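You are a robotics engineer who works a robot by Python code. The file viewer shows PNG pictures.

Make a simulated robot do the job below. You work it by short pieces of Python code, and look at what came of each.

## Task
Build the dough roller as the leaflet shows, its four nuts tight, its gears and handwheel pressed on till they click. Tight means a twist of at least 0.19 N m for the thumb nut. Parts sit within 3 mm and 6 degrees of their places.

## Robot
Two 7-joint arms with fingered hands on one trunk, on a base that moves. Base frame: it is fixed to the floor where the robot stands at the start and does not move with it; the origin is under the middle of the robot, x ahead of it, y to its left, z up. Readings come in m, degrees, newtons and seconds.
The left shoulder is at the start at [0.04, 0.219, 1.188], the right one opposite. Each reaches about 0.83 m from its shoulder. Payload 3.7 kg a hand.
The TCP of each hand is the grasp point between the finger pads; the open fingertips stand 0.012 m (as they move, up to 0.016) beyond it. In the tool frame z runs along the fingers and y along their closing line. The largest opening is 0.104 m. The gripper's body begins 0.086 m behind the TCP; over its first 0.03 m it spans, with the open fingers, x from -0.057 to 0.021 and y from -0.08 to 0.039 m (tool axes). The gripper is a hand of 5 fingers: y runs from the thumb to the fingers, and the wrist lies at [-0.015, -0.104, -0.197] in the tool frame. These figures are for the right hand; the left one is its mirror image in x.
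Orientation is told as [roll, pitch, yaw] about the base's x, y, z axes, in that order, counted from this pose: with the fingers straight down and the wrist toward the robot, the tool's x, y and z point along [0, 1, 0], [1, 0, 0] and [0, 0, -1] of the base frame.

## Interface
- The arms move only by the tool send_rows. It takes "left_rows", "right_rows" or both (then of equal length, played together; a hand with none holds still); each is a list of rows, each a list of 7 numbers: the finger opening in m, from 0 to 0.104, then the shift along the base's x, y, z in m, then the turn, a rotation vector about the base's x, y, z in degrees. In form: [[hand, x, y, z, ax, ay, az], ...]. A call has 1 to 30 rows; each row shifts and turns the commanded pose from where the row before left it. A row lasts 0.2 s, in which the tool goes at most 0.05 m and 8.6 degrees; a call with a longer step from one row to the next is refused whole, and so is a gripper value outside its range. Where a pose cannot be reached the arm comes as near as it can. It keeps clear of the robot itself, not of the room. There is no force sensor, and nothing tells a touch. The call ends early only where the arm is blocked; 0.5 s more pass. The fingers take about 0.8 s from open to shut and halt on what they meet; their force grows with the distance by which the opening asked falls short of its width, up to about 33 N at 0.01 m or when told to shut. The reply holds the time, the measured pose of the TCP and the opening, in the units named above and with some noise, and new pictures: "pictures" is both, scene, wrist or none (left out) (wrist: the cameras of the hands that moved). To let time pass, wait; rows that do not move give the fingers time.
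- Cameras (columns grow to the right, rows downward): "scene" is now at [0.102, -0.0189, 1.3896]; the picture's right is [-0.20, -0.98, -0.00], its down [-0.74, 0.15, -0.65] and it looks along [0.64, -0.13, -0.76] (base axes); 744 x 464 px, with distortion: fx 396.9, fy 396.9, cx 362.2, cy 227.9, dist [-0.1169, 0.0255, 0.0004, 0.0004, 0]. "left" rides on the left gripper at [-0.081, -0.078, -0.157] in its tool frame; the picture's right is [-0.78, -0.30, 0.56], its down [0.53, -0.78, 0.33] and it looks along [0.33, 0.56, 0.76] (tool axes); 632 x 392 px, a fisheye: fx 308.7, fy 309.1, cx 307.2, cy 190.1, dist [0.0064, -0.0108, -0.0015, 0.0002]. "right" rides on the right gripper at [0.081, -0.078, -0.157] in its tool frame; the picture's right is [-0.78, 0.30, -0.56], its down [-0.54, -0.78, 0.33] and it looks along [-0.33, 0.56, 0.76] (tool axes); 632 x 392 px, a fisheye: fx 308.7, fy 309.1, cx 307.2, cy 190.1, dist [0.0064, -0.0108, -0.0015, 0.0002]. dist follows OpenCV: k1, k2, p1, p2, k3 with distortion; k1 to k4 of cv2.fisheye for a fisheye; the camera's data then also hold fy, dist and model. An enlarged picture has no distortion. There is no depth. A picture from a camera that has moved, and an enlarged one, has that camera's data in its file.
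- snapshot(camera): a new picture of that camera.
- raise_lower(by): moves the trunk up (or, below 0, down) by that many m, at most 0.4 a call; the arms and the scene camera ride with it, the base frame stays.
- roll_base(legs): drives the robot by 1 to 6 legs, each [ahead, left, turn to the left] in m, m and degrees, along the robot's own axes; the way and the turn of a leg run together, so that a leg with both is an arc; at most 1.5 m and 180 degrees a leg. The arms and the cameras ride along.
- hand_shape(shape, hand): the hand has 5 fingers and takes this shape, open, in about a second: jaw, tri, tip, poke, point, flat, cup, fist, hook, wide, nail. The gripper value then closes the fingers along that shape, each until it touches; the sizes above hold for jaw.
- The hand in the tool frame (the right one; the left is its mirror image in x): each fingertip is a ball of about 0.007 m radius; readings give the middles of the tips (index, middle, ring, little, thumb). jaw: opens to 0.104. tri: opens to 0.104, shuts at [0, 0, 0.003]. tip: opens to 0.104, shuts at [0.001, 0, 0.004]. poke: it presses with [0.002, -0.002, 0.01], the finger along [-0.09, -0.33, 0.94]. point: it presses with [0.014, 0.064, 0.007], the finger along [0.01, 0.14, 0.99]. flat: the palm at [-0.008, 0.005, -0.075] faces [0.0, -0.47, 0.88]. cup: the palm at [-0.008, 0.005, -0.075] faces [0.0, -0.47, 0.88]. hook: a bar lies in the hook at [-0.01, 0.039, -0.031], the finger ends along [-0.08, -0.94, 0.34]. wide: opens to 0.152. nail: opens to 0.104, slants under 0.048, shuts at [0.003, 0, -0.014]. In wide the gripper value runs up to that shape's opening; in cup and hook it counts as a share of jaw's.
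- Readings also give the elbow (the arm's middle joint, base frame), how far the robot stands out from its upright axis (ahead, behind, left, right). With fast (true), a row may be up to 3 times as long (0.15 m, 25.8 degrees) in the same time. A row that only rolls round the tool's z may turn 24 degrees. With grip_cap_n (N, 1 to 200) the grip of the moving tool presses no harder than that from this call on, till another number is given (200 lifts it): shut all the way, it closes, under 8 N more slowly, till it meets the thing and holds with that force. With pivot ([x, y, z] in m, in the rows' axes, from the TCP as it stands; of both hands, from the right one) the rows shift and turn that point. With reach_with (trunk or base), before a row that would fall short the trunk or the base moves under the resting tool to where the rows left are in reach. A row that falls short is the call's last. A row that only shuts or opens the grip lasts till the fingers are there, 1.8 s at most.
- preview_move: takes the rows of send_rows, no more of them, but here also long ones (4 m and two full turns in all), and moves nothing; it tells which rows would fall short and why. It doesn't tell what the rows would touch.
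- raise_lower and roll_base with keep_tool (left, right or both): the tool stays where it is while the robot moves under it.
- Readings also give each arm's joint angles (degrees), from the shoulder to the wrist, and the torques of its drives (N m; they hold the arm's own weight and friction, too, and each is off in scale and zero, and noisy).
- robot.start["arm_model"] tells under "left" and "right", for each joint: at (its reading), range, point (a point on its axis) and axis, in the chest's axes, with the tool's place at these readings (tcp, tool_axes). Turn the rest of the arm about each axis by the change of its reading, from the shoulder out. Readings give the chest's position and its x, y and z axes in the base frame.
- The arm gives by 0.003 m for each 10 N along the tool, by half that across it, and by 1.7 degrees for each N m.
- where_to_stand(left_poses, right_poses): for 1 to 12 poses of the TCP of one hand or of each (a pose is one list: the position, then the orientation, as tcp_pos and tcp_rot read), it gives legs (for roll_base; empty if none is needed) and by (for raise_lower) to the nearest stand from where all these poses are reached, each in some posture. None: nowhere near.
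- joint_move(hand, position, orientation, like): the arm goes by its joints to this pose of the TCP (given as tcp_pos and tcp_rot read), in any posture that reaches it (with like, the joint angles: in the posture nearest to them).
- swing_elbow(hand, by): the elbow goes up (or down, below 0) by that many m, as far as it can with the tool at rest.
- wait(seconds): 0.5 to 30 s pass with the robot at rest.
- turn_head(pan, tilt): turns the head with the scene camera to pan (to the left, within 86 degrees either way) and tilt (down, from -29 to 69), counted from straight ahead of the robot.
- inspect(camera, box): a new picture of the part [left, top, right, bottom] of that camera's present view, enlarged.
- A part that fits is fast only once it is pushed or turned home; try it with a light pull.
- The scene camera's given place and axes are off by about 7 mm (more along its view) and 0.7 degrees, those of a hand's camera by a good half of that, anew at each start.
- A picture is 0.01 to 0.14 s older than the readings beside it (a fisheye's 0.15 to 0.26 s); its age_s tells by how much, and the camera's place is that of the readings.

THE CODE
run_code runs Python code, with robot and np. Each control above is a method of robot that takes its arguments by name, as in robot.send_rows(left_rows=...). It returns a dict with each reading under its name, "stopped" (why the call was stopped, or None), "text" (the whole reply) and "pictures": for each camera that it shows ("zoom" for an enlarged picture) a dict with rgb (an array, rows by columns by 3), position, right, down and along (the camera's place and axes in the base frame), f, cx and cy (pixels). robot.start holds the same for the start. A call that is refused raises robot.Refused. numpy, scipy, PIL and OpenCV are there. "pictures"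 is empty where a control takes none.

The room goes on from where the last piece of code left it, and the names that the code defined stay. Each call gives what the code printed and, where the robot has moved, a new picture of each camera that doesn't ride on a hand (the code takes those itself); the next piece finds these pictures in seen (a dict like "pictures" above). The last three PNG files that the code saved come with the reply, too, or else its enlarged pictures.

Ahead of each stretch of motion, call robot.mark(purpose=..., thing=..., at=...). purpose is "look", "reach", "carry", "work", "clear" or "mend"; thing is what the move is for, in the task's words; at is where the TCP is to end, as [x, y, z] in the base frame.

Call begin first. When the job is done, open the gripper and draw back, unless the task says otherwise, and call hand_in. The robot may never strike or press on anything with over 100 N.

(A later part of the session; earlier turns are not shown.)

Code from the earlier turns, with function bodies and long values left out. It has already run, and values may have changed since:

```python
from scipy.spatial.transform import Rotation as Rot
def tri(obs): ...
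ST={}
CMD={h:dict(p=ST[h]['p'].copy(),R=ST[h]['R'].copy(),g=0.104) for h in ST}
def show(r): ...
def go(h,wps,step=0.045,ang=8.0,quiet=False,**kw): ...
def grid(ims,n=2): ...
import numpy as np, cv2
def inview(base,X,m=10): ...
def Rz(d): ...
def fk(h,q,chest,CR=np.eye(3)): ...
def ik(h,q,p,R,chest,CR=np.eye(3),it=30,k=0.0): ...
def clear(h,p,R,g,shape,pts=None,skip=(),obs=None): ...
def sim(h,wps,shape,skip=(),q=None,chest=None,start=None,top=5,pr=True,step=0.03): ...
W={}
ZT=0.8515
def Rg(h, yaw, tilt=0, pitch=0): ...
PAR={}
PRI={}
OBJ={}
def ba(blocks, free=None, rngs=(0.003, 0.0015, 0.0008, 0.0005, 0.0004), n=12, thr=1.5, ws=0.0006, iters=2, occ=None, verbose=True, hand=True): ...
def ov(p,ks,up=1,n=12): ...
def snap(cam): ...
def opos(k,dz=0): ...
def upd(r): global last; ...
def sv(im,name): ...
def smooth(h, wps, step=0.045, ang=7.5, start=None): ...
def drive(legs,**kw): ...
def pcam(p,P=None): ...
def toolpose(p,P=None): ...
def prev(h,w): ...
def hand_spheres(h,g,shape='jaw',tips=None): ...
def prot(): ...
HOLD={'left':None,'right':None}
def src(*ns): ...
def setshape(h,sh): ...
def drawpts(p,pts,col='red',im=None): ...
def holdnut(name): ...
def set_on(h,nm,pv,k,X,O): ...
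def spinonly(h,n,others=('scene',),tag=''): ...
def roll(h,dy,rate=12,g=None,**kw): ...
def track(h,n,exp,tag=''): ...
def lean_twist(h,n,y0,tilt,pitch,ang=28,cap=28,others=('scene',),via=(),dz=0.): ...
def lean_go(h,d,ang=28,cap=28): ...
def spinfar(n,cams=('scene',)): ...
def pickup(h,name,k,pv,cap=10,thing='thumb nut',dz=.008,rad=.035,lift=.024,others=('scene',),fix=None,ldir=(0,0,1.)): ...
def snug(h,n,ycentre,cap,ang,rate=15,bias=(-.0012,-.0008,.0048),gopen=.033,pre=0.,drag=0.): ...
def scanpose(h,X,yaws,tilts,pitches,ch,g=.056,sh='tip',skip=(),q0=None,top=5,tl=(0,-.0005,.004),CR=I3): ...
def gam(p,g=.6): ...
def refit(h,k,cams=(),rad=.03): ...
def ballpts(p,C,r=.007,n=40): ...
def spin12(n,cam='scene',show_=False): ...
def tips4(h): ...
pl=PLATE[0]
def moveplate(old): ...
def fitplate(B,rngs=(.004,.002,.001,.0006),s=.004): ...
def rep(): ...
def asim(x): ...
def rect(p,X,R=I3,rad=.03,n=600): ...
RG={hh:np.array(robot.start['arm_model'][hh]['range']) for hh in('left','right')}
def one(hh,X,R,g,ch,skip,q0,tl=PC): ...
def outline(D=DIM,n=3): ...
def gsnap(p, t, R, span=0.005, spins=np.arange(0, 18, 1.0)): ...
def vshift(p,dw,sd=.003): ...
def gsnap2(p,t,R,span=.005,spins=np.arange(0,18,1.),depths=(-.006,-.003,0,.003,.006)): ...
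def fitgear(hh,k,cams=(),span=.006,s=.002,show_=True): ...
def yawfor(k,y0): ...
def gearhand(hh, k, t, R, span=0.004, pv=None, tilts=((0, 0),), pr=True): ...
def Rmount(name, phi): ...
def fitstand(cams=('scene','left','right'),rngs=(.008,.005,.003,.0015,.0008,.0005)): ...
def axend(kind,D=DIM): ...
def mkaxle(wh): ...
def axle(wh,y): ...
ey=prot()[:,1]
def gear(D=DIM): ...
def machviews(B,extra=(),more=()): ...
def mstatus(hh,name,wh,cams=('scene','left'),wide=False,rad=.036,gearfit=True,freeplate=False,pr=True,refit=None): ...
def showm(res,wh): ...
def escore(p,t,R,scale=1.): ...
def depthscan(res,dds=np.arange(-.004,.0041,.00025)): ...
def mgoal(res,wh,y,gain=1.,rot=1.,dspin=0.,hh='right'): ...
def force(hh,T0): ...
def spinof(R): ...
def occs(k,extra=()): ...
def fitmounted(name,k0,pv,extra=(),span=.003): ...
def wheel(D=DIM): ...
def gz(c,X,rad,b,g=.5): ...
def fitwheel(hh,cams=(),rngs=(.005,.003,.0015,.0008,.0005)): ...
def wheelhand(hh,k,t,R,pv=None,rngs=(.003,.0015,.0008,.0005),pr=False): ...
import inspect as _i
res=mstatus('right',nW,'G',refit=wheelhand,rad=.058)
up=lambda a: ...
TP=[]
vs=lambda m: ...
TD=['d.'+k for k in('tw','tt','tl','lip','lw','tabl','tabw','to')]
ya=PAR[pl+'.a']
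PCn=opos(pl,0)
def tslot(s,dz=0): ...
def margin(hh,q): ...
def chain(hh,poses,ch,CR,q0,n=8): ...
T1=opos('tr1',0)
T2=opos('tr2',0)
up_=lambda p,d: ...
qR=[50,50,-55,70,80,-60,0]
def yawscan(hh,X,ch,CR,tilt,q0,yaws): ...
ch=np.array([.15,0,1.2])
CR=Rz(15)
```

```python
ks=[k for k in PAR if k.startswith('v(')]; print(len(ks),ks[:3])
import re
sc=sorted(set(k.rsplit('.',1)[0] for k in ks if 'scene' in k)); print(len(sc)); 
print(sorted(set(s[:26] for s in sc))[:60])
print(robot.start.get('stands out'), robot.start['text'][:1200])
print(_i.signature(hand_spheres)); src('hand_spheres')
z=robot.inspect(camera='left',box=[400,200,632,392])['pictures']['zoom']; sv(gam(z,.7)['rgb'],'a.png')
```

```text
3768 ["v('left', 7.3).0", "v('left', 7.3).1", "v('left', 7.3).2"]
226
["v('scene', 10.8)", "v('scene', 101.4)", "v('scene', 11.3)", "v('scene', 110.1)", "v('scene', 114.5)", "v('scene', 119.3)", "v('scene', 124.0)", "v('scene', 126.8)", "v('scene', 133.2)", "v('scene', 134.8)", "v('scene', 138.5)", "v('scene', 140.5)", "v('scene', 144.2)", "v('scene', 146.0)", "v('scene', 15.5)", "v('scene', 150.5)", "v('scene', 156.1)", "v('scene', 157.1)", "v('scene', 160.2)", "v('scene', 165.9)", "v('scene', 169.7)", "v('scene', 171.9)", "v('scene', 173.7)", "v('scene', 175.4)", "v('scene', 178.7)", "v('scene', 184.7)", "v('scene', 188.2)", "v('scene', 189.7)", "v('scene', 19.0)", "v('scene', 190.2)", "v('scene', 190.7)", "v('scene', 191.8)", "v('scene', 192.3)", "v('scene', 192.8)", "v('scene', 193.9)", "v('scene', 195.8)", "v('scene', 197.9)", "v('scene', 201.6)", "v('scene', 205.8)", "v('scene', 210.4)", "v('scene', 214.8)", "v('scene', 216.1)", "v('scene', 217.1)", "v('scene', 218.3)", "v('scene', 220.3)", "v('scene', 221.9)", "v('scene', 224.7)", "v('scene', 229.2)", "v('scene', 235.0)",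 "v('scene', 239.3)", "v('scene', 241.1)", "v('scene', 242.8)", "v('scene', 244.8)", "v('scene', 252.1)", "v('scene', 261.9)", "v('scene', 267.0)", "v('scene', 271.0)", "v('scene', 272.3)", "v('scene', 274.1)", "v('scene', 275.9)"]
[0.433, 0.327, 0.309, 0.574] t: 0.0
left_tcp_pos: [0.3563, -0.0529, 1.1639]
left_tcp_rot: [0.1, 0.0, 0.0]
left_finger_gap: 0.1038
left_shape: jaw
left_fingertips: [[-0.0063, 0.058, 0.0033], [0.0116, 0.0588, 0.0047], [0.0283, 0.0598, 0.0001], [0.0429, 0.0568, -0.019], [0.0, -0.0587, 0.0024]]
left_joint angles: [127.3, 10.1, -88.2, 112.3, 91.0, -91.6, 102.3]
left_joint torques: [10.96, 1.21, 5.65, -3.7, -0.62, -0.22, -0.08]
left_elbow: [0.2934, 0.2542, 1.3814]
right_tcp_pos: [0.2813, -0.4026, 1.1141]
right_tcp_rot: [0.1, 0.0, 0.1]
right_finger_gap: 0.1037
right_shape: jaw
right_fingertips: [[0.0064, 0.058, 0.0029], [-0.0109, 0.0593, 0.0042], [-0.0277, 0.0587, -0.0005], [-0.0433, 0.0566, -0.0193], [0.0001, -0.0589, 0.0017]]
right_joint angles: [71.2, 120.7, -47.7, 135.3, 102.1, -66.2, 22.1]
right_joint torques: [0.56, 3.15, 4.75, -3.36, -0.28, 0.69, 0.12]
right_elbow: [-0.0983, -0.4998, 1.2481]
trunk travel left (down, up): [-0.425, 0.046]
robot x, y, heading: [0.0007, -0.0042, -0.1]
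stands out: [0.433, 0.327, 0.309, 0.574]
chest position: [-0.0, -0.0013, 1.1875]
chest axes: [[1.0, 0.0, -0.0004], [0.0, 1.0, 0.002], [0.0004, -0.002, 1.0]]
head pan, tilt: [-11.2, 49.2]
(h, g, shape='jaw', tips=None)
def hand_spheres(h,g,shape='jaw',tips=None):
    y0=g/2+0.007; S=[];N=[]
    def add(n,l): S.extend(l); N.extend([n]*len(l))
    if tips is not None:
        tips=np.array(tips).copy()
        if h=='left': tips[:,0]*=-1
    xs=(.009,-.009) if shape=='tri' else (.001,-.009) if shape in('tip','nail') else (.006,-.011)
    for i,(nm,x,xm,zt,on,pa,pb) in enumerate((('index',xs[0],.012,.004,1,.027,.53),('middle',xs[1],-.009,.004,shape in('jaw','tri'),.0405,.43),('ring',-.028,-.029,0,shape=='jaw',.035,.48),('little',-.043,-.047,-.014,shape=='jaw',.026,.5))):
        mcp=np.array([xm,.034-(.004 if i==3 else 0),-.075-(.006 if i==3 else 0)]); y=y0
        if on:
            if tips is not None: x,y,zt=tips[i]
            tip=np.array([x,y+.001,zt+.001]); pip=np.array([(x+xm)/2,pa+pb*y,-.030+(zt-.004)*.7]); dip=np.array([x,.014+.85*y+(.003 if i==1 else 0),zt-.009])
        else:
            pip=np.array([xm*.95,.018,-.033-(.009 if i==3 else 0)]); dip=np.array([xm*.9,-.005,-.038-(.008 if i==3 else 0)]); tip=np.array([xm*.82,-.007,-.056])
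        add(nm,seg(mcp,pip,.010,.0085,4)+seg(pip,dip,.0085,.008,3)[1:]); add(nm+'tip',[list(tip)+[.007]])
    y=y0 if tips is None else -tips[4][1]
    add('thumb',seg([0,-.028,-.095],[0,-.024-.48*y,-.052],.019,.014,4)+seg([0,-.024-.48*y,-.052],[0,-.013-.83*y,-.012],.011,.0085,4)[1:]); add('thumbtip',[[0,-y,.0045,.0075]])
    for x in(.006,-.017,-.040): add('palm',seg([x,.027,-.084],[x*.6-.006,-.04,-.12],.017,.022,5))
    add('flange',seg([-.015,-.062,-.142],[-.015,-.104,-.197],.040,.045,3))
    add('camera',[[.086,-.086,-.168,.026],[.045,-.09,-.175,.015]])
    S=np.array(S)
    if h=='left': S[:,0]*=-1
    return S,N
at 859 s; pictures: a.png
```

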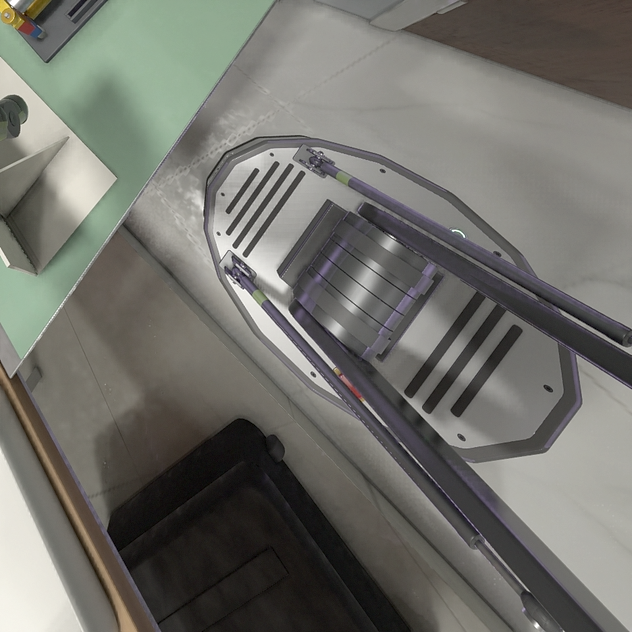

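```python
pos=set()
def walk(o,d=0):
    if d>3: return
    if isinstance(o,dict):
        if 'position' in o and o.get('cam')=='scene': pos.add(tuple(np.round(o['position'],2))); return
        if 'robot x, y, heading' in o: pos.add(('stand',)+tuple(np.round(o['robot x, y, heading'],2)))
        if len(o)<60:
            for v in list(o.values()): walk(v,d+1)
    elif isinstance(o,(list,tuple)) and len(o)<200:
        for v in o: walk(v,d+1)
for k,v in list(globals().items()):
    if not k.startswith('__') and k not in('PAR','PRI','pos'): walk(v)
print(sorted(pos,key=str))
def ray(p,u,v):
    d=np.array(p['along'])+np.array(p['right'])*(u-p['cx'])/p['f']+np.array(p['down'])*(v-p['cy'])/p['f']; return np.array(p['position']),d
for zz in(.15,.25):
    print(zz,[np.round((lambda o,d:o+d*(zz-o[2])/d[2])(*ray(z,u,v))[:2],3).tolist() for u,v in((207,185),(235,148),(300,137),(210,245),(580,400),(545,455),(480,462))])
print(robot.where_to_stand(right_poses=[[.811,-.231,.92,0,0,90],[.81,-.433,.92,0,0,-90],[.561,-.149,.935,0,0,80],[.676,-.17,.935,0,0,80]])['text'][:600])
```

```text
[('stand', np.float64(0.01), np.float64(0.01), np.float64(0.5)), (np.float64(0.1), np.float64(-0.02), np.float64(1.39)), (np.float64(0.11), np.float64(-0.01), np.float64(1.39)), (np.float64(0.11), np.float64(-0.02), np.float64(1.4)), (np.float64(0.25), np.float64(-0.0), np.float64(1.4)), (np.float64(0.25), np.float64(0.0), np.float64(1.39)), (np.float64(0.25), np.float64(0.01), np.float64(1.39)), (np.float64(0.26), np.float64(0.0), np.float64(1.39)), (np.float64(0.31), np.float64(0.0), np.float64(1.39)), (np.float64(0.31), np.float64(0.0), np.float64(1.4)), (np.float64(0.31), np.float64(0.01), np.float64(1.39))]
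0.15 [[0.258, 0.074], [0.254, -0.065], [0.161, -0.189], [0.182, 0.204], [-0.293, -0.034], [-0.297, 0.083], [-0.259, 0.169]]
0.25 [[0.264, 0.06], [0.26, -0.067], [0.175, -0.182], [0.195, 0.18], [-0.242, -0.039], [-0.246, 0.068], [-0.211, 0.148]]
legs: [[0.3, -0.15, 0.0]]
by: 0.0
at 859 s; pictures: scene
```

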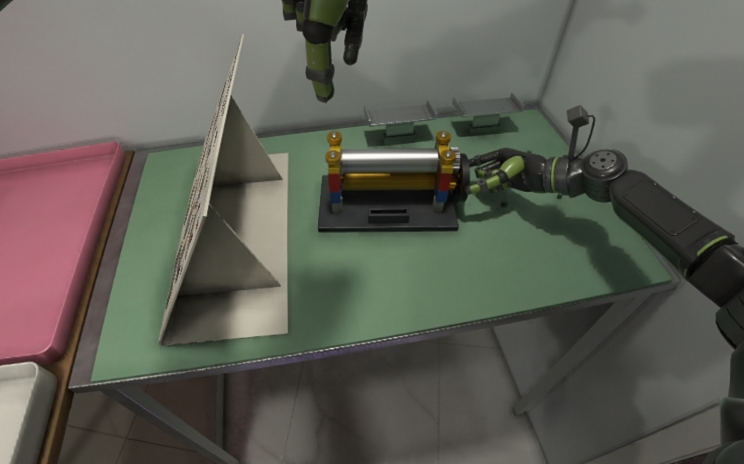

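```python
def chain2(hh,poses,ch,CR,q0,pr=False):
    q=np.array(q0,float); mm=99; em=0; ely=9; q,e=ik(hh,q,poses[0][0],Rg(hh,*poses[0][1]),ch,CR,it=80); qs=[]
    for (p0,a0),(p1,a1) in zip(poses[:-1],poses[1:]):
        k=max(2,int(abs(a1[0]-a0[0])/15)+2)
        for u in np.linspace(0,1,k+1)[1:]:
            q,e=ik(hh,q,p0+(p1-p0)*u,Rg(hh,*(np.array(a0)+(np.array(a1)-np.array(a0))*u)),ch,CR,it=25); em=max(em,e); mm=min(mm,margin(hh,q)); ely=min(ely,fk(hh,q,ch,CR)[2][3][1])
        qs.append(np.round(q).astype(int).tolist())
    if pr: print(*qs,sep='\n')
    return em,mm,ely
def tour(t1,t2):
    return [(np.array([.74,-.27,1.05]),(55,0,0)),(up_(T1,.05),(90,t1,0)),(T1,(90,t1,0)),(up_(T1,.05),(90,t1,0)),(up_(tslot(1),.05),(90+ya,t1,0)),(tslot(1),(90+ya,t1,0)),(up_(tslot(1),.1),(90+ya,t1,0)),(up_(T2,.08),(-90,t2,0)),(T2,(-90,t2,0)),(up_(T2,.12),(-90,t2,0)),(np.array([.6,-.38,1.04]),(-10,t2,0)),(up_(tslot(-1),.1)+[-.03,0,0],(90+ya,t2,0)),(tslot(-1),(90+ya,t2,0))]
for bx in(.17,.2):
  for by in(-.04,0,.05,.1):
    s=''
    for hd in(5,12,20):
        em,mm,ely=chain2('right',tour(8,5),np.array([bx,by,1.195]),Rz(hd),[59,58,-55,70,89,-58,-28]); s+=f' hd{hd} e{em*1000:.0f} m{mm:.0f} el{ely:.2f} |'
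    print(bx,by,s)
```

```text
0.17 -0.04  hd5 e0 m2 el-0.56 | hd12 e0 m1 el-0.56 | hd20 e7 m0 el-0.55 |
0.17 0  hd5 e0 m5 el-0.53 | hd12 e0 m2 el-0.52 | hd20 e0 m0 el-0.50 |
0.17 0.05  hd5 e1 m-7 el-0.48 | hd12 e0 m6 el-0.47 | hd20 e0 m4 el-0.45 |
0.17 0.1  hd5 e134 m-13 el-0.43 | hd12 e0 m6 el-0.42 | hd20 e26 m0 el-0.40 |
0.2 -0.04  hd5 e0 m0 el-0.57 | hd12 e13 m0 el-0.56 | hd20 e30 m0 el-0.55 |
0.2 0  hd5 e0 m2 el-0.53 | hd12 e0 m0 el-0.52 | hd20 e16 m0 el-0.51 |
0.2 0.05  hd5 e0 m5 el-0.48 | hd12 e0 m3 el-0.47 | hd20 e0 m0 el-0.45 |
0.2 0.1  hd5 e0 m11 el-0.43 | hd12 e0 m8 el-0.42 | hd20 e0 m2 el-0.40 |
at 859 s; pictures: none, as the robot has not moved
```

```python
pE=CMD['right']['p']+ey*.0065; RE=CMD['right']['R']
w1=[(pE,None,None,.003),(None,None,.104)]
w2=smooth('right',[(pE-ey*.04+[0,0,.004],RE,None),((.555,-.375,.99),Rg('right',5,-35,5),None),((.52,-.38,1.06),Rg('right',30,0,0),None)],start=dict(p=pE,R=RE,g=.104))
HOLD['right']=None
_,t,R=OBJ[res['kk']][0](PAR); print(type(W['gG']),W['gG'][1:] , W['gG'][0])
r=sim('right',w2,'tip',start=dict(p=pE,R=RE,g=.104),skip=('rollG',)); print(prev('right',w1+w2))
```

```text
<class 'tuple'> (array([ 0.6012, -0.264 ,  0.9211]), array([[ 0.1195,  0.9769, -0.1773],
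       [-0.0207, -0.1761, -0.9842],
       [-0.9926,  0.1213, -0.0009]])) [{'k': 'cyl', 'c': array([0.   , 0.   , 0.006]), 'ax': 2, 'r': 0.0214, 'h': 0.006, 'rims': (1, 1), 'sil': True, 'solid': True}]
right n 26 ikerr 0.000 q [ 69.  71. -50.  91.  91. -74. -13.] elbow [ 0.17 -0.51  1.16] [(22, 'chocks', 'little', 0), (32, 'table', 'little', 0), (41, 'plate', 'indextip', 0), (42, 'gG', 'indextip', 0), (44, 'gS', 'thumbtip', 0)]
every row is in reach
at 859 s; pictures: scene
```

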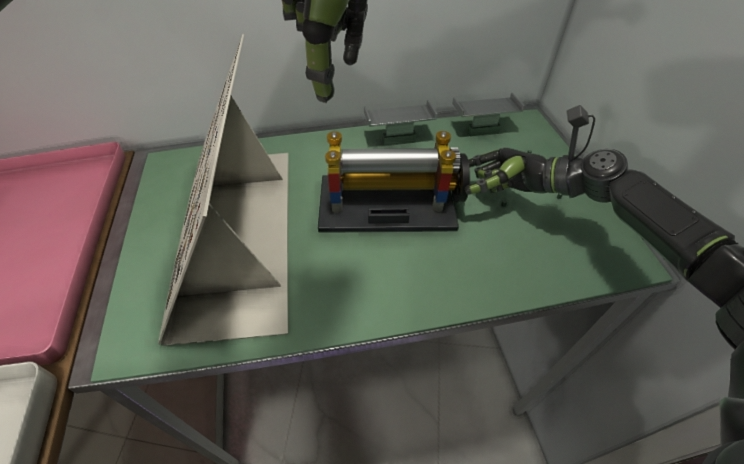

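```python
o_=OBJ[res['kk']][0](PAR); W['gW']=(o_[0],o_[1]+ey*.001,o_[2])
r=sim('right',w2,'tip',start=dict(p=pE,R=RE,g=.104),skip=('rollG',),top=8)
for p,R,g,s in w2[:6]: print((prot().T@(p-pE)*1000).round(1),clear('right',p,R,.104,'tip',None,tuple(k for k in W if k!='gW'))[:2])
```

```text
right n 26 ikerr 0.000 q [ 69.  71. -50.  91.  91. -74. -13.] elbow [ 0.17 -0.51  1.16] [(14, 'gW', 'indextip', 0), (22, 'chocks', 'little', 0), (32, 'table', 'little', 0), (41, 'plate', 'indextip', 0), (42, 'gG', 'indextip', 0), (44, 'gS', 'thumbtip', 0), (45, 'blue2', 'indextip', 0), (45, 'red2', 'thumbtip', 0)]
[ -0.3 -41.3   4.5] [(32, 'gW', 'indextip')]
[ -4.1 -54.6  11.1] [(43, 'gW', 'indextip')]
[ -7.7 -65.2  19.3] [(51, 'gW', 'indextip')]
[-11.3 -73.3  28.8] [(57, 'gW', 'indextip')]
[-15.1 -79.5  39.1] [(62, 'gW', 'indextip')]
[-19.2 -83.9  49.9] [(65, 'gW', 'indextip')]
at 859 s; pictures: none, as the robot has not moved
```

```python
robot.mark(purpose='clear',thing='handwheel',at=[.52,-.38,1.06])
go('right',w1,quiet=True)
go('right',w2,ang=8.5)
robot.mark(purpose='reach',thing='tray',at=[.76,-.245,1.06])
r=setshape('right','wide'); print(r['right_finger_gap'],r['right_fingertips'],r['right_elbow'])
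CMD['right']['g']=.152
B={c:snap(c) for c in('scene','left','right')}
sv(grid([gz(c,ST['right']['p']+[0,0,.04],.12,B[c],g=.7)['rgb'] for c in('scene','left')]+[gam(B['right'],.7)['rgb'],gz('scene',axle('G',-.125),.06,B['scene'])['rgb']],2),'a.png')
```

```text
left [ 0.4407 -0.0578  1.2301] [  0.2   0.  -28.2] gap 0.0499 err [0.7 2.2 0.1]
right [ 0.5184 -0.3787  1.0577] [-0.2 -0.2 30. ] gap 0.0965 err [-1.6  1.3 -2.3]
0.1496 [[0.0062, 0.0828, -0.0125], [-0.0111, 0.0803, -0.012], [-0.0275, 0.0772, -0.0126], [-0.0466, 0.0693, -0.028], [-0.0014, -0.0825, -0.0146]] [0.1668, -0.5083, 1.1598]
at 868 s; pictures: scene, a.png
```

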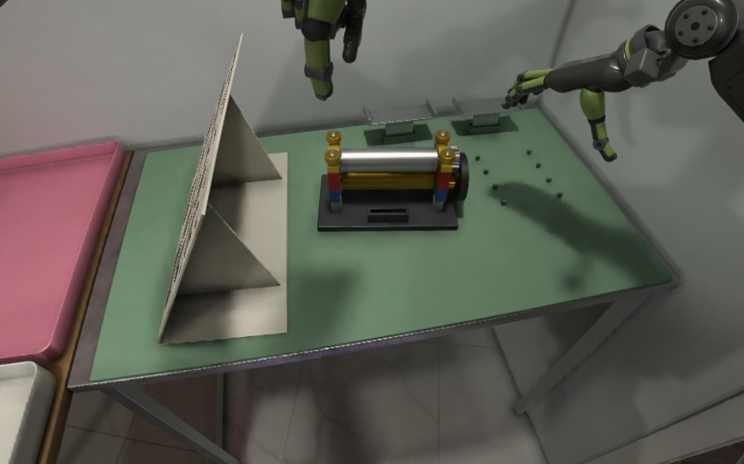

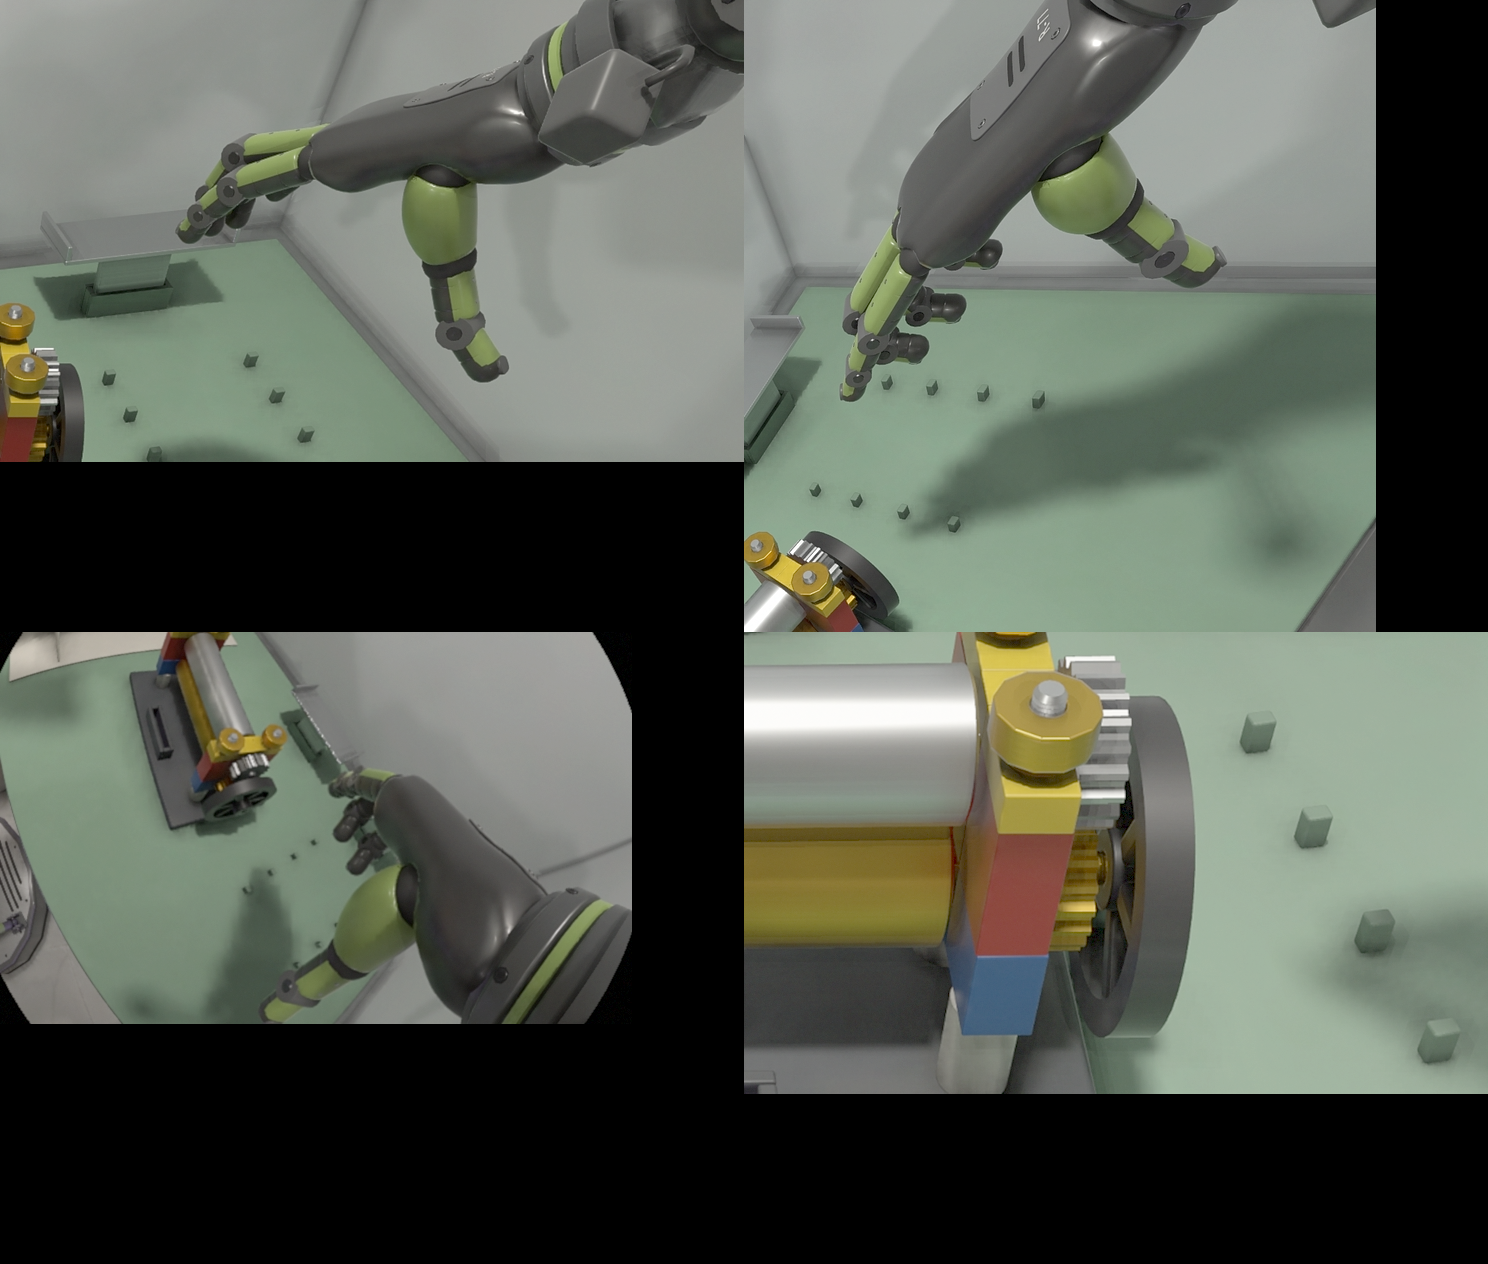

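```python
B={c:snap(c) for c in('scene','left','right')}
r=B['right']; print(last['right_finger_gap'],last['right_fingertips'])
tp,tR=toolpose(B['right'])
Z_=[gz(c,tp+tR@np.array(l),.05,B[c],g=.6) for l in([0,-.07,-.03],[-.01,.07,-.03]) for c in('scene','left')]
sv(grid([z['rgb'] for z in Z_],2),'a.png')
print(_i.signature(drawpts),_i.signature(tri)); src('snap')
```

```text
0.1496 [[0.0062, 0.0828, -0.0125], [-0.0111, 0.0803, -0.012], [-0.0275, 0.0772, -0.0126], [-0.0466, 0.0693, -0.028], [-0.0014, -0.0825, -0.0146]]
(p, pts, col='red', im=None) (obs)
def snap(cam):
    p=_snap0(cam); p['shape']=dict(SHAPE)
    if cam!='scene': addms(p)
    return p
at 868 s; pictures: a.png
```

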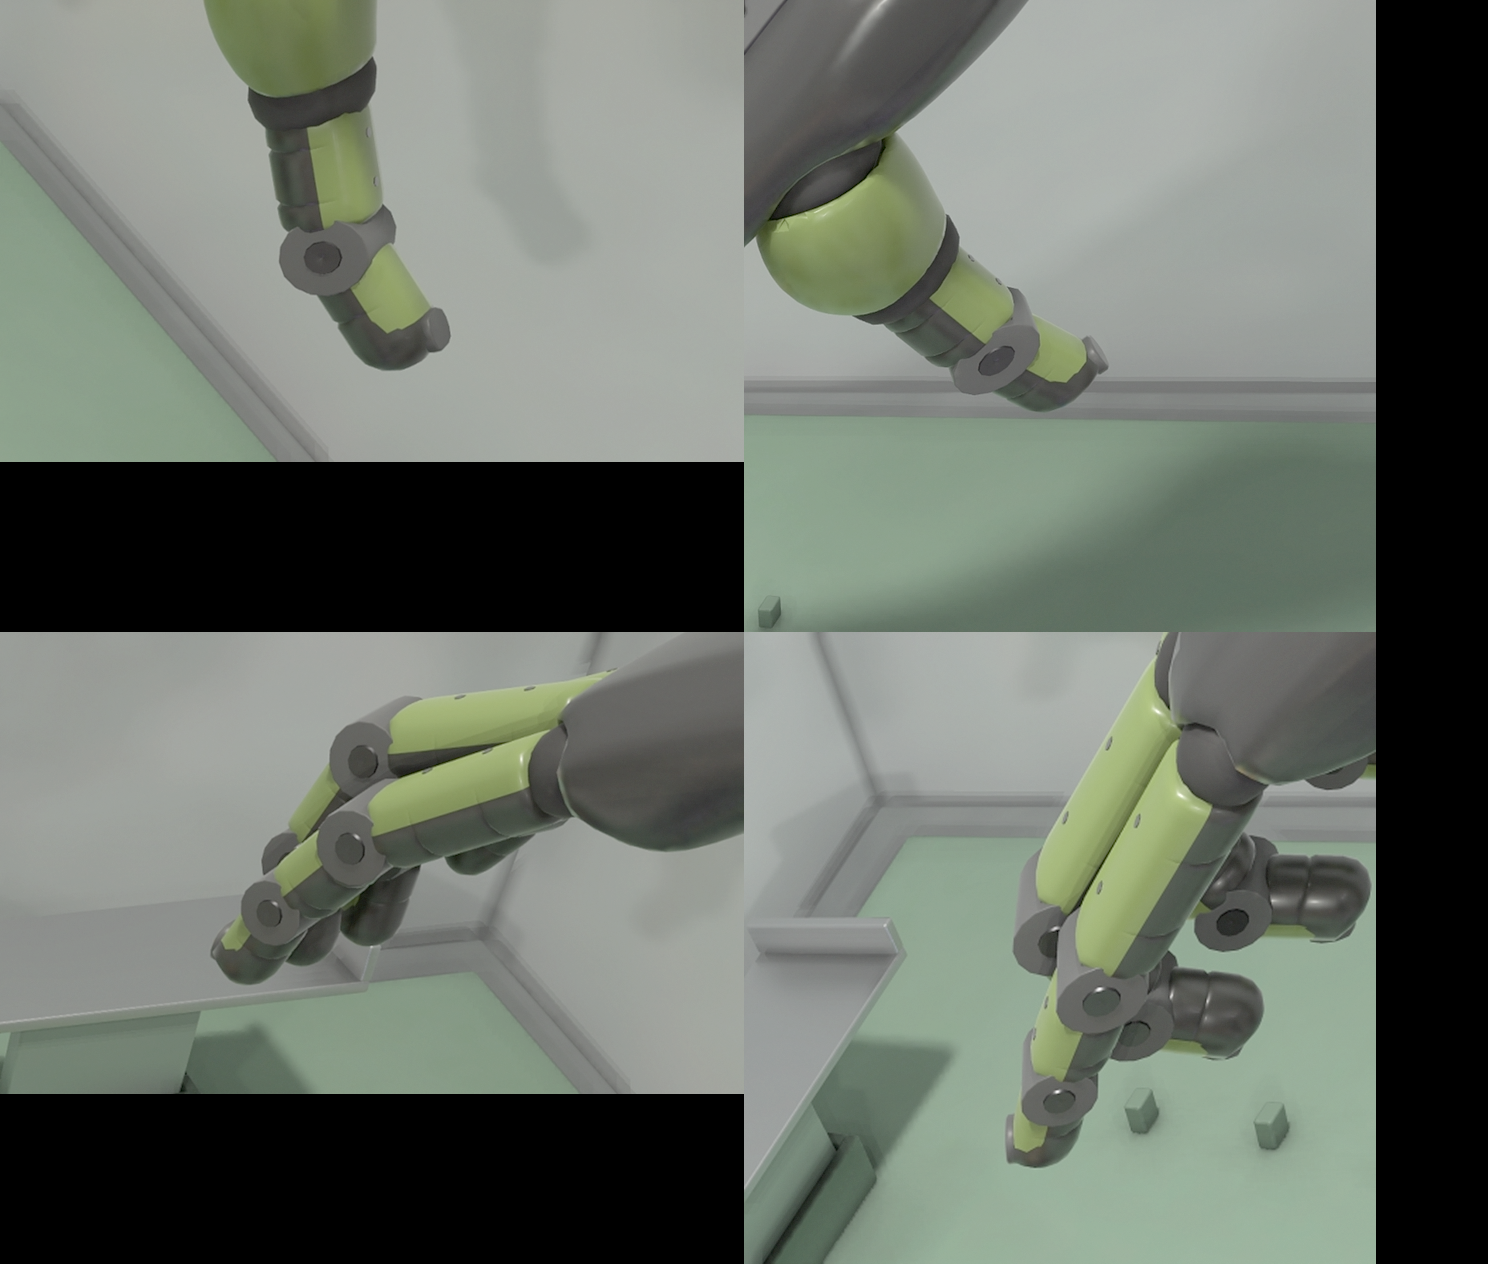

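```python
robot.mark(purpose='reach',thing='tray',at=[.76,-.245,1.06])
r=drive([[.185,.035,9.5]]); show(r); print(r['right_finger_gap'],r['right_fingertips'],r['right_elbow'],r['left_elbow'],r['stands out'])
```

```text
stand [0.1865 0.0552 9.6   ] None [0.1923, 0.0542, 1.1897]
left [0.628  0.0645 1.2299] [  0.3   0.1 -18.6] gap 0.0499 err [0. 0. 0.]
right [ 0.7593 -0.2371  1.059 ] [ 0.  -0.3 39.3] gap 0.1521 err [0. 0. 0.]
0.1521 [[0.0057, 0.0838, -0.0143], [-0.0104, 0.0837, -0.0133], [-0.0276, 0.0825, -0.0164], [-0.0458, 0.0782, -0.0371], [0.0007, -0.084, -0.0144]] [0.4285, -0.4206, 1.1563] [0.4749, 0.375, 1.3065] [0.613, 0.324, 0.33, 0.582]
at 871 s; pictures: scene
```

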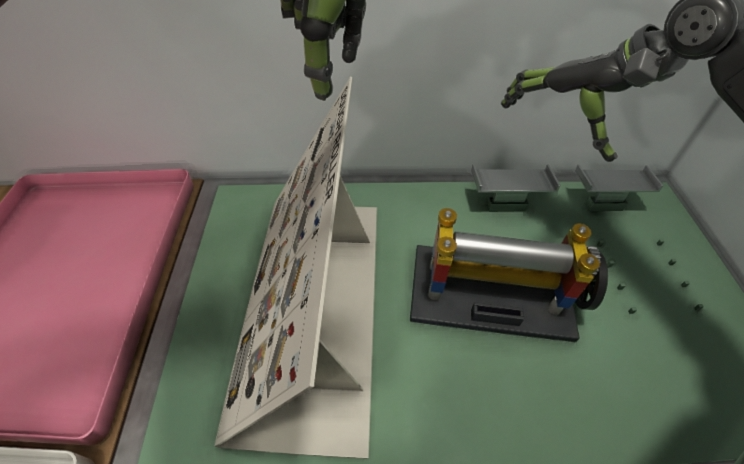

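```python
ps=fitstand()
B={c:snap(c) for c in('scene','left','right')}
tp,tR=toolpose(B['right'])
Z_=[gz(c,tp+tR@np.array(l),.05,B[c],g=.6) for l in([0,-.07,-.03],[-.01,.07,-.03]) for c in('scene','left')]
sv(grid([z['rgb'] for z in Z_],2),'b.png')
sv(grid([gam(B[c],.7)['rgb'] for c in('left','right')],2),'c.png')
```

```text
[('plate', 's', 228, 0.31), ('studs', 's', 52, 0.09), ('studs', 's', 53, 0.05), ('plate', 'l', 271, 0.47), ('studs', 'l', 52, 0.07), ('studs', 'l', 54, 0.06), ('plate', 'r', 221, 1.03), ('studs', 'r', 52, 0.1), ('studs', 'r', 54, 0.15)]
[0.88, 0.93, 0.01]
at 871 s; pictures: a.png, b.png, c.png
```

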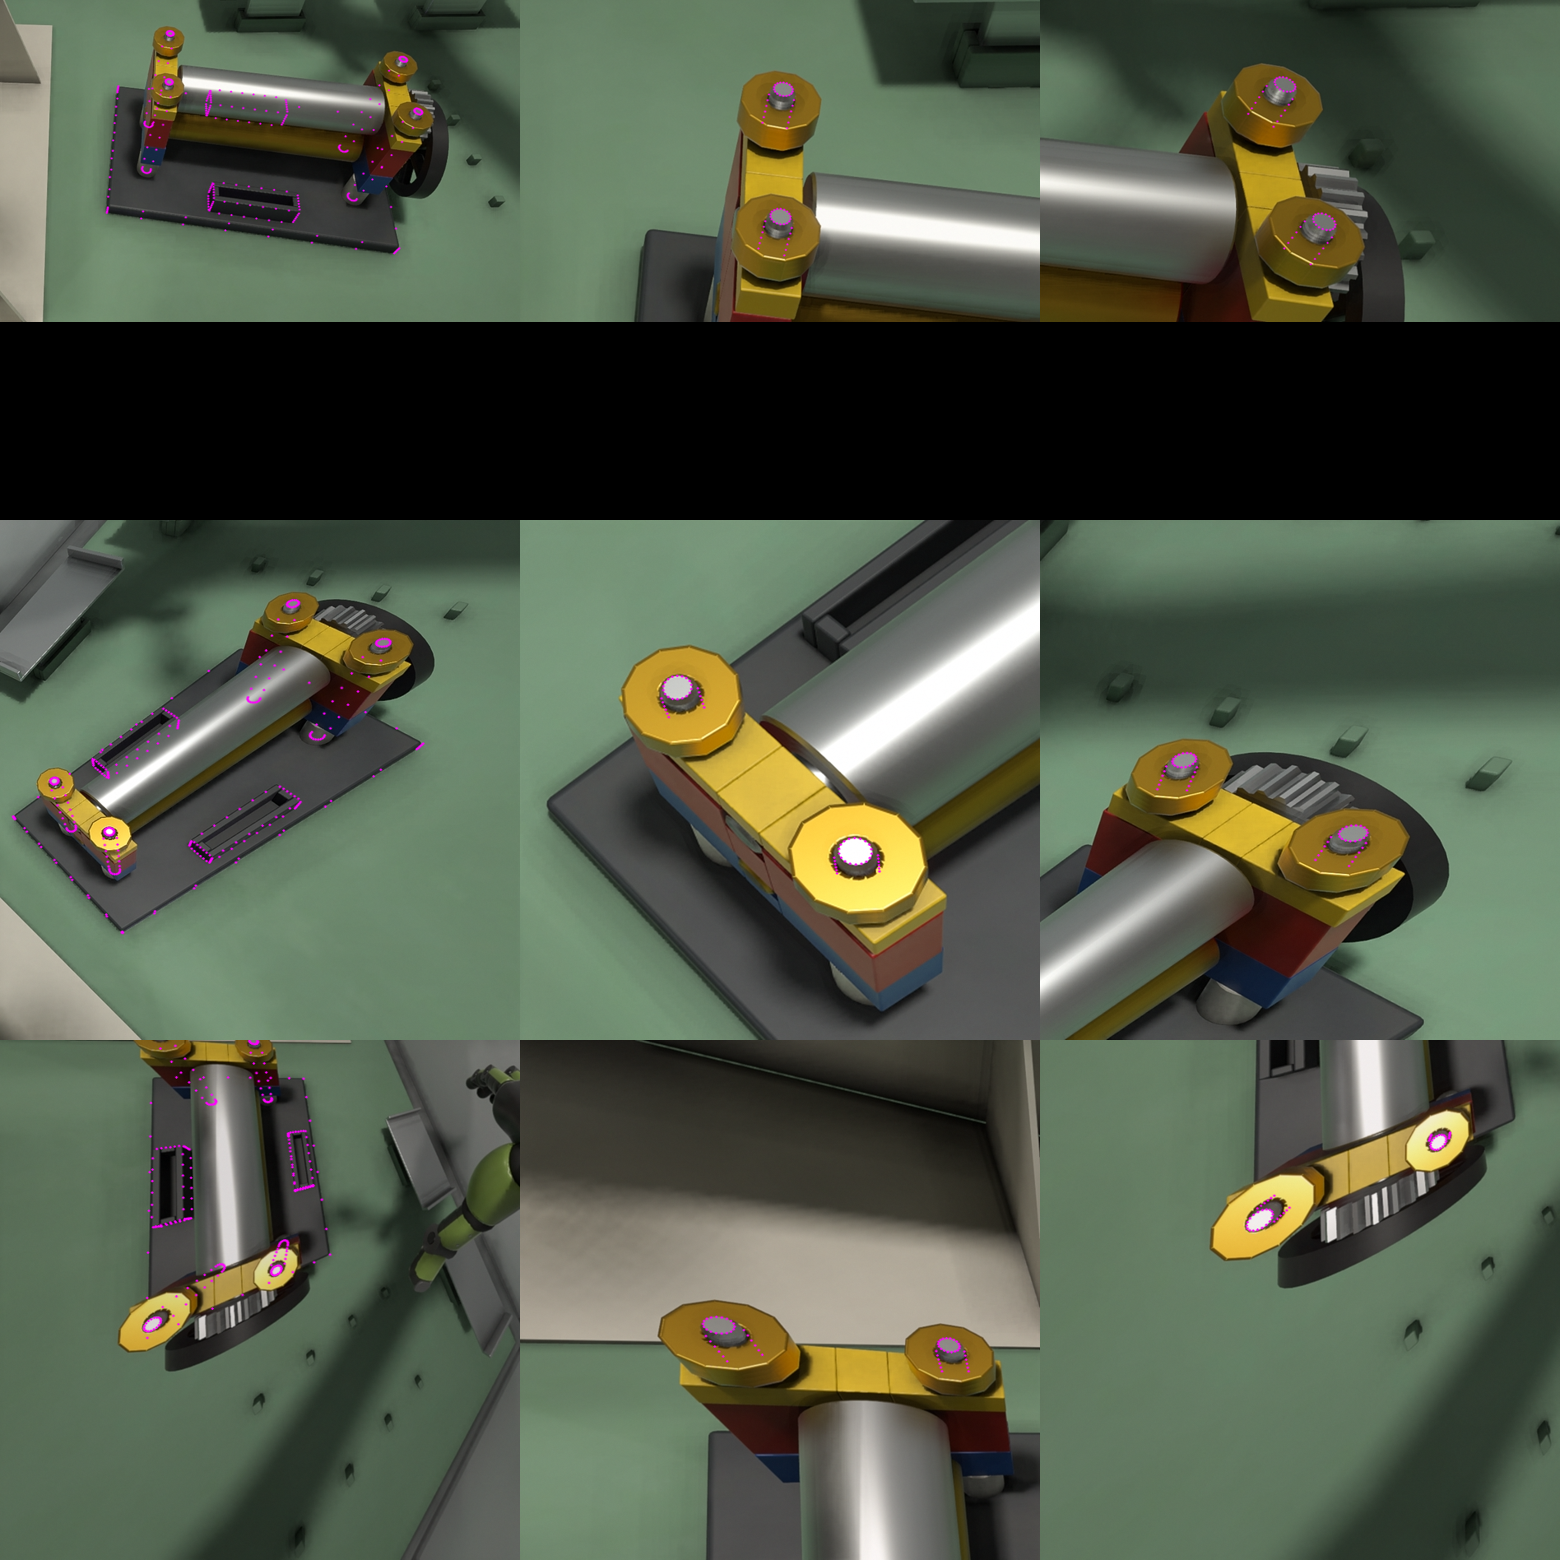

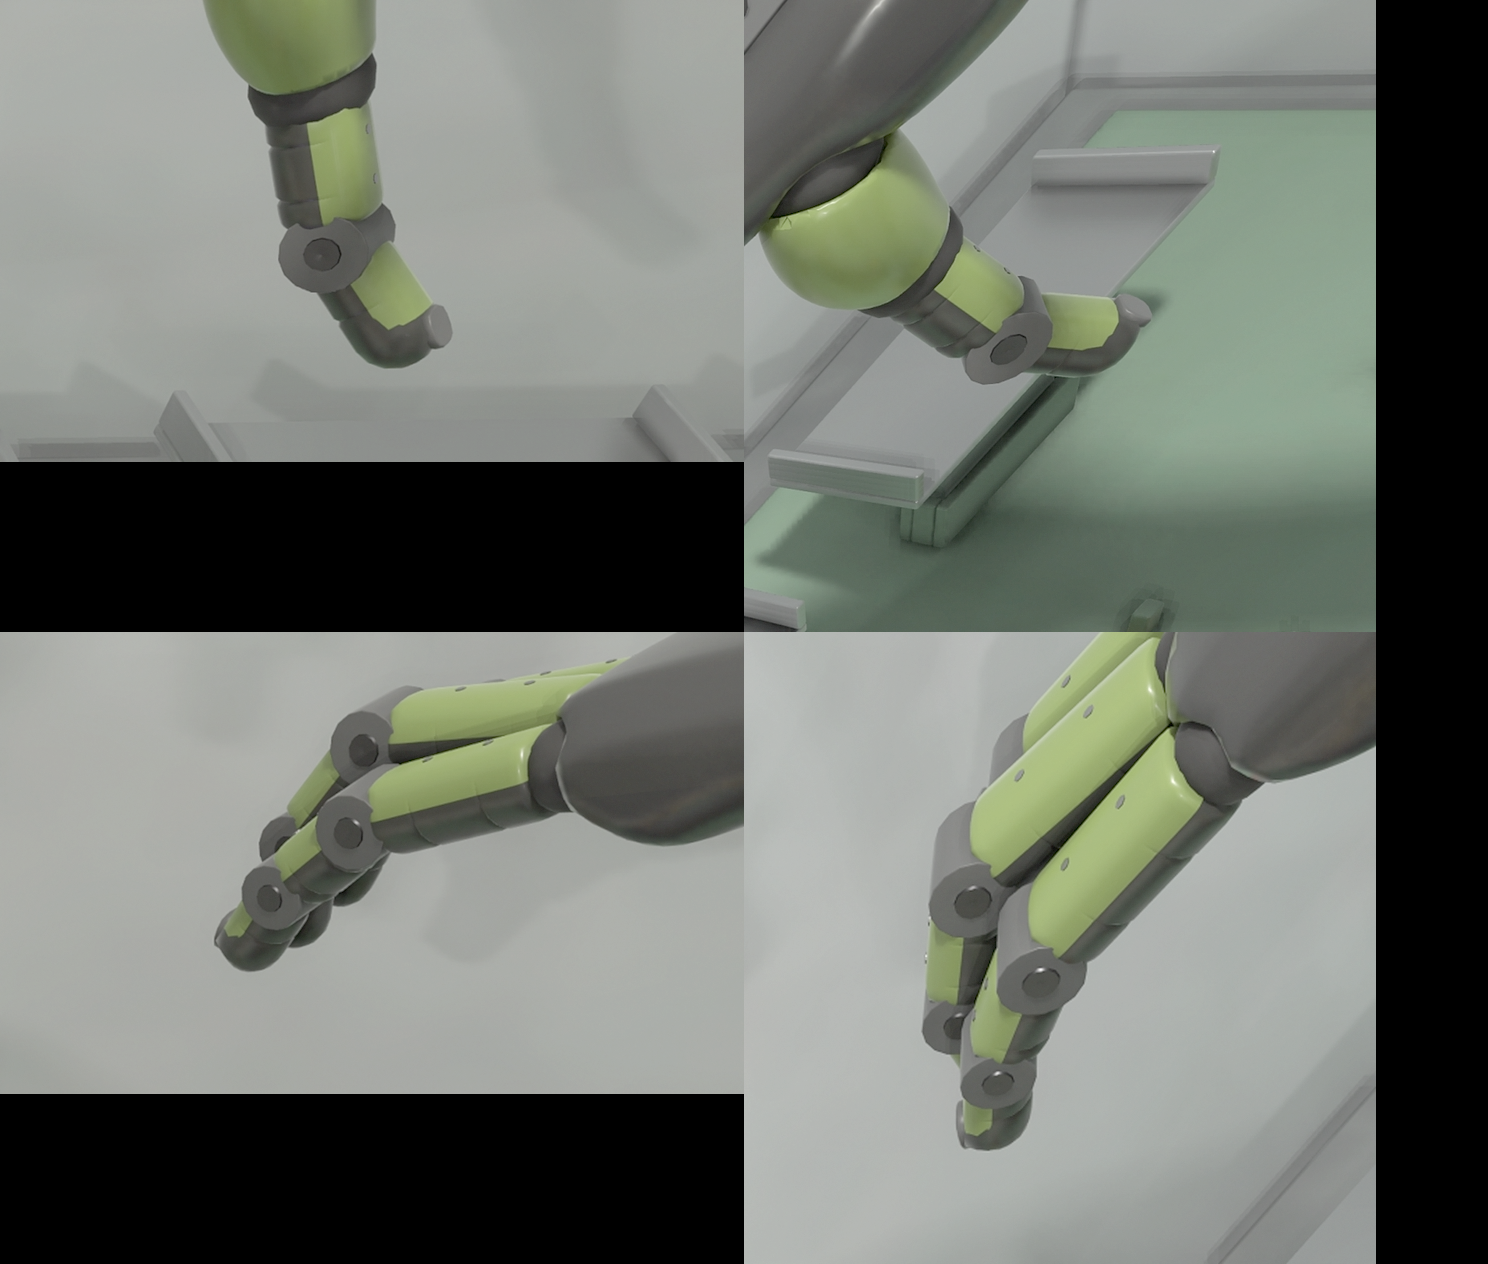

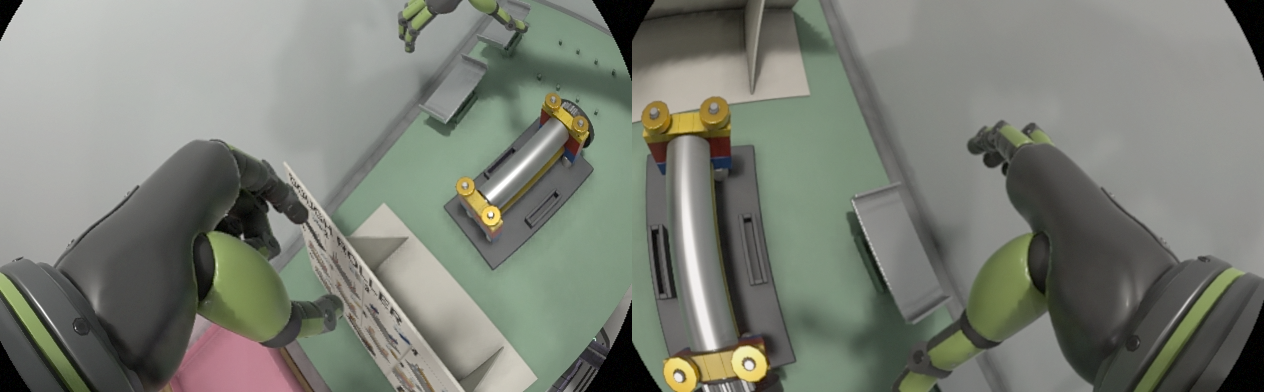

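```python
def tl_(o): 
    X=tri(o); X=X[0] if isinstance(X,tuple) else X
    return (tR.T@(np.array(X)-tp)*1000).round(1)
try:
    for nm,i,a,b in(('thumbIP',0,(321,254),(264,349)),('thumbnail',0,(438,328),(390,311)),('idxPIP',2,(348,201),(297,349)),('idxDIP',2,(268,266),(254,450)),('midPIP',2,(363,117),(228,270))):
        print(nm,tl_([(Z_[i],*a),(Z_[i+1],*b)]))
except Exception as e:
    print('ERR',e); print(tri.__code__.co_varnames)
```

```text
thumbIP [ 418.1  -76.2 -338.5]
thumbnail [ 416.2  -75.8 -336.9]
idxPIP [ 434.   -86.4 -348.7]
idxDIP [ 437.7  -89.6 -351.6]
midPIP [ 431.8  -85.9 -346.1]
at 871 s; pictures: none, as the robot has not moved
```

```python
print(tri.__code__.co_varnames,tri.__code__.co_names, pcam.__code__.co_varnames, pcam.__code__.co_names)
q=pcam(Z_[0]); print(type(q), list(q.keys()) if isinstance(q,dict) else q)
```

```text
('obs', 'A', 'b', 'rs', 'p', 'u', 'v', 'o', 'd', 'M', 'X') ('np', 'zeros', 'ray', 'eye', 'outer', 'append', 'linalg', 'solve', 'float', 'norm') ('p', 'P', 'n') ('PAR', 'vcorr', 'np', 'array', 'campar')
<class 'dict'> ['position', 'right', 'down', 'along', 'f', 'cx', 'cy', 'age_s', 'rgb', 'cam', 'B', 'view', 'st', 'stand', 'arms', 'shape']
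at 871 s; pictures: none, as the robot has not moved
```

```python
import types,dis
def gl(code):
    s={i.argval for i in dis.get_instructions(code) if i.opname in('LOAD_GLOBAL',)}
    for c in code.co_consts:
        if isinstance(c,types.CodeType): s|=gl(c)
    return s
mine={'ray','up','up_','chain','margin','walk','pos','z','ks','sc','T1','T2','TP','SP','TD','ya','f','tour','tl_','re','Z_','B','w','r','t','R','T0','pS','pE','RE','w1','w2','o_','ch','CR','qR','PCn','Xs','tW','RW','RM','pH','q','b','p','s','c','k','n','d'}
for n_,v in list(globals().items()):
    if isinstance(v,types.FunctionType) and v.__globals__ is globals():
        u=gl(v.__code__)&mine
        if u: print(n_,u,end='; ')
def ray(p,u,v):
    d=np.array(p['along'])+np.array(p['right'])*(u-p['cx'])/p['f']+np.array(p['down'])*(v-p['cy'])/p['f']; return np.array(p['position']),d/np.linalg.norm(d)
print()
for nm,i,a,b in(('thumbIP',0,(321,254),(264,349)),('thumbnail',0,(438,328),(390,311)),('idxPIP',2,(348,201),(297,349)),('idxDIP',2,(268,266),(254,450)),('midPIP',2,(363,117),(228,270))):
    print(nm,tl_([(pcam(Z_[i]),*a),(pcam(Z_[i+1]),*b)]))
```

```text
onz {'ray'}; tri {'ray'}; v {'pos', 'walk'}; vline {'ray'}; tslot {'PCn'}; chain {'margin'}; walk {'pos', 'walk'}; chain2 {'margin'}; tour {'up_', 'ya', 'T1', 'T2'}; 
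thumbIP [  7.3 -66.1 -27.6]
thumbnail [ -1.2 -91.  -18.8]
idxPIP [ 16.5  64.1 -50.7]
idxDIP [ 14.5  77.5 -29.2]
midPIP [ -1.8  75.7 -57.6]
at 871 s; pictures: none, as the robot has not moved
```

```python
tpL,tRL=toolpose(B['left'])
ZL=[gz(c,tpL+tRL@np.array(l),.04,B[c],g=.55) for l in([0,-.038,-.012],[0,.04,-.012]) for c in('scene','left')]
sv(grid([z['rgb'] for z in ZL],2),'a.png')
print(last['left_fingertips'], inview(B['right'],tpL,3))
```

```text
[[0.0003, 0.0323, 0.0034], [0.0087, -0.0034, -0.047], [0.0256, -0.0072, -0.0555], [0.0361, -0.0085, -0.0627], [-0.0001, -0.033, 0.003]] False
at 871 s; pictures: a.png
```

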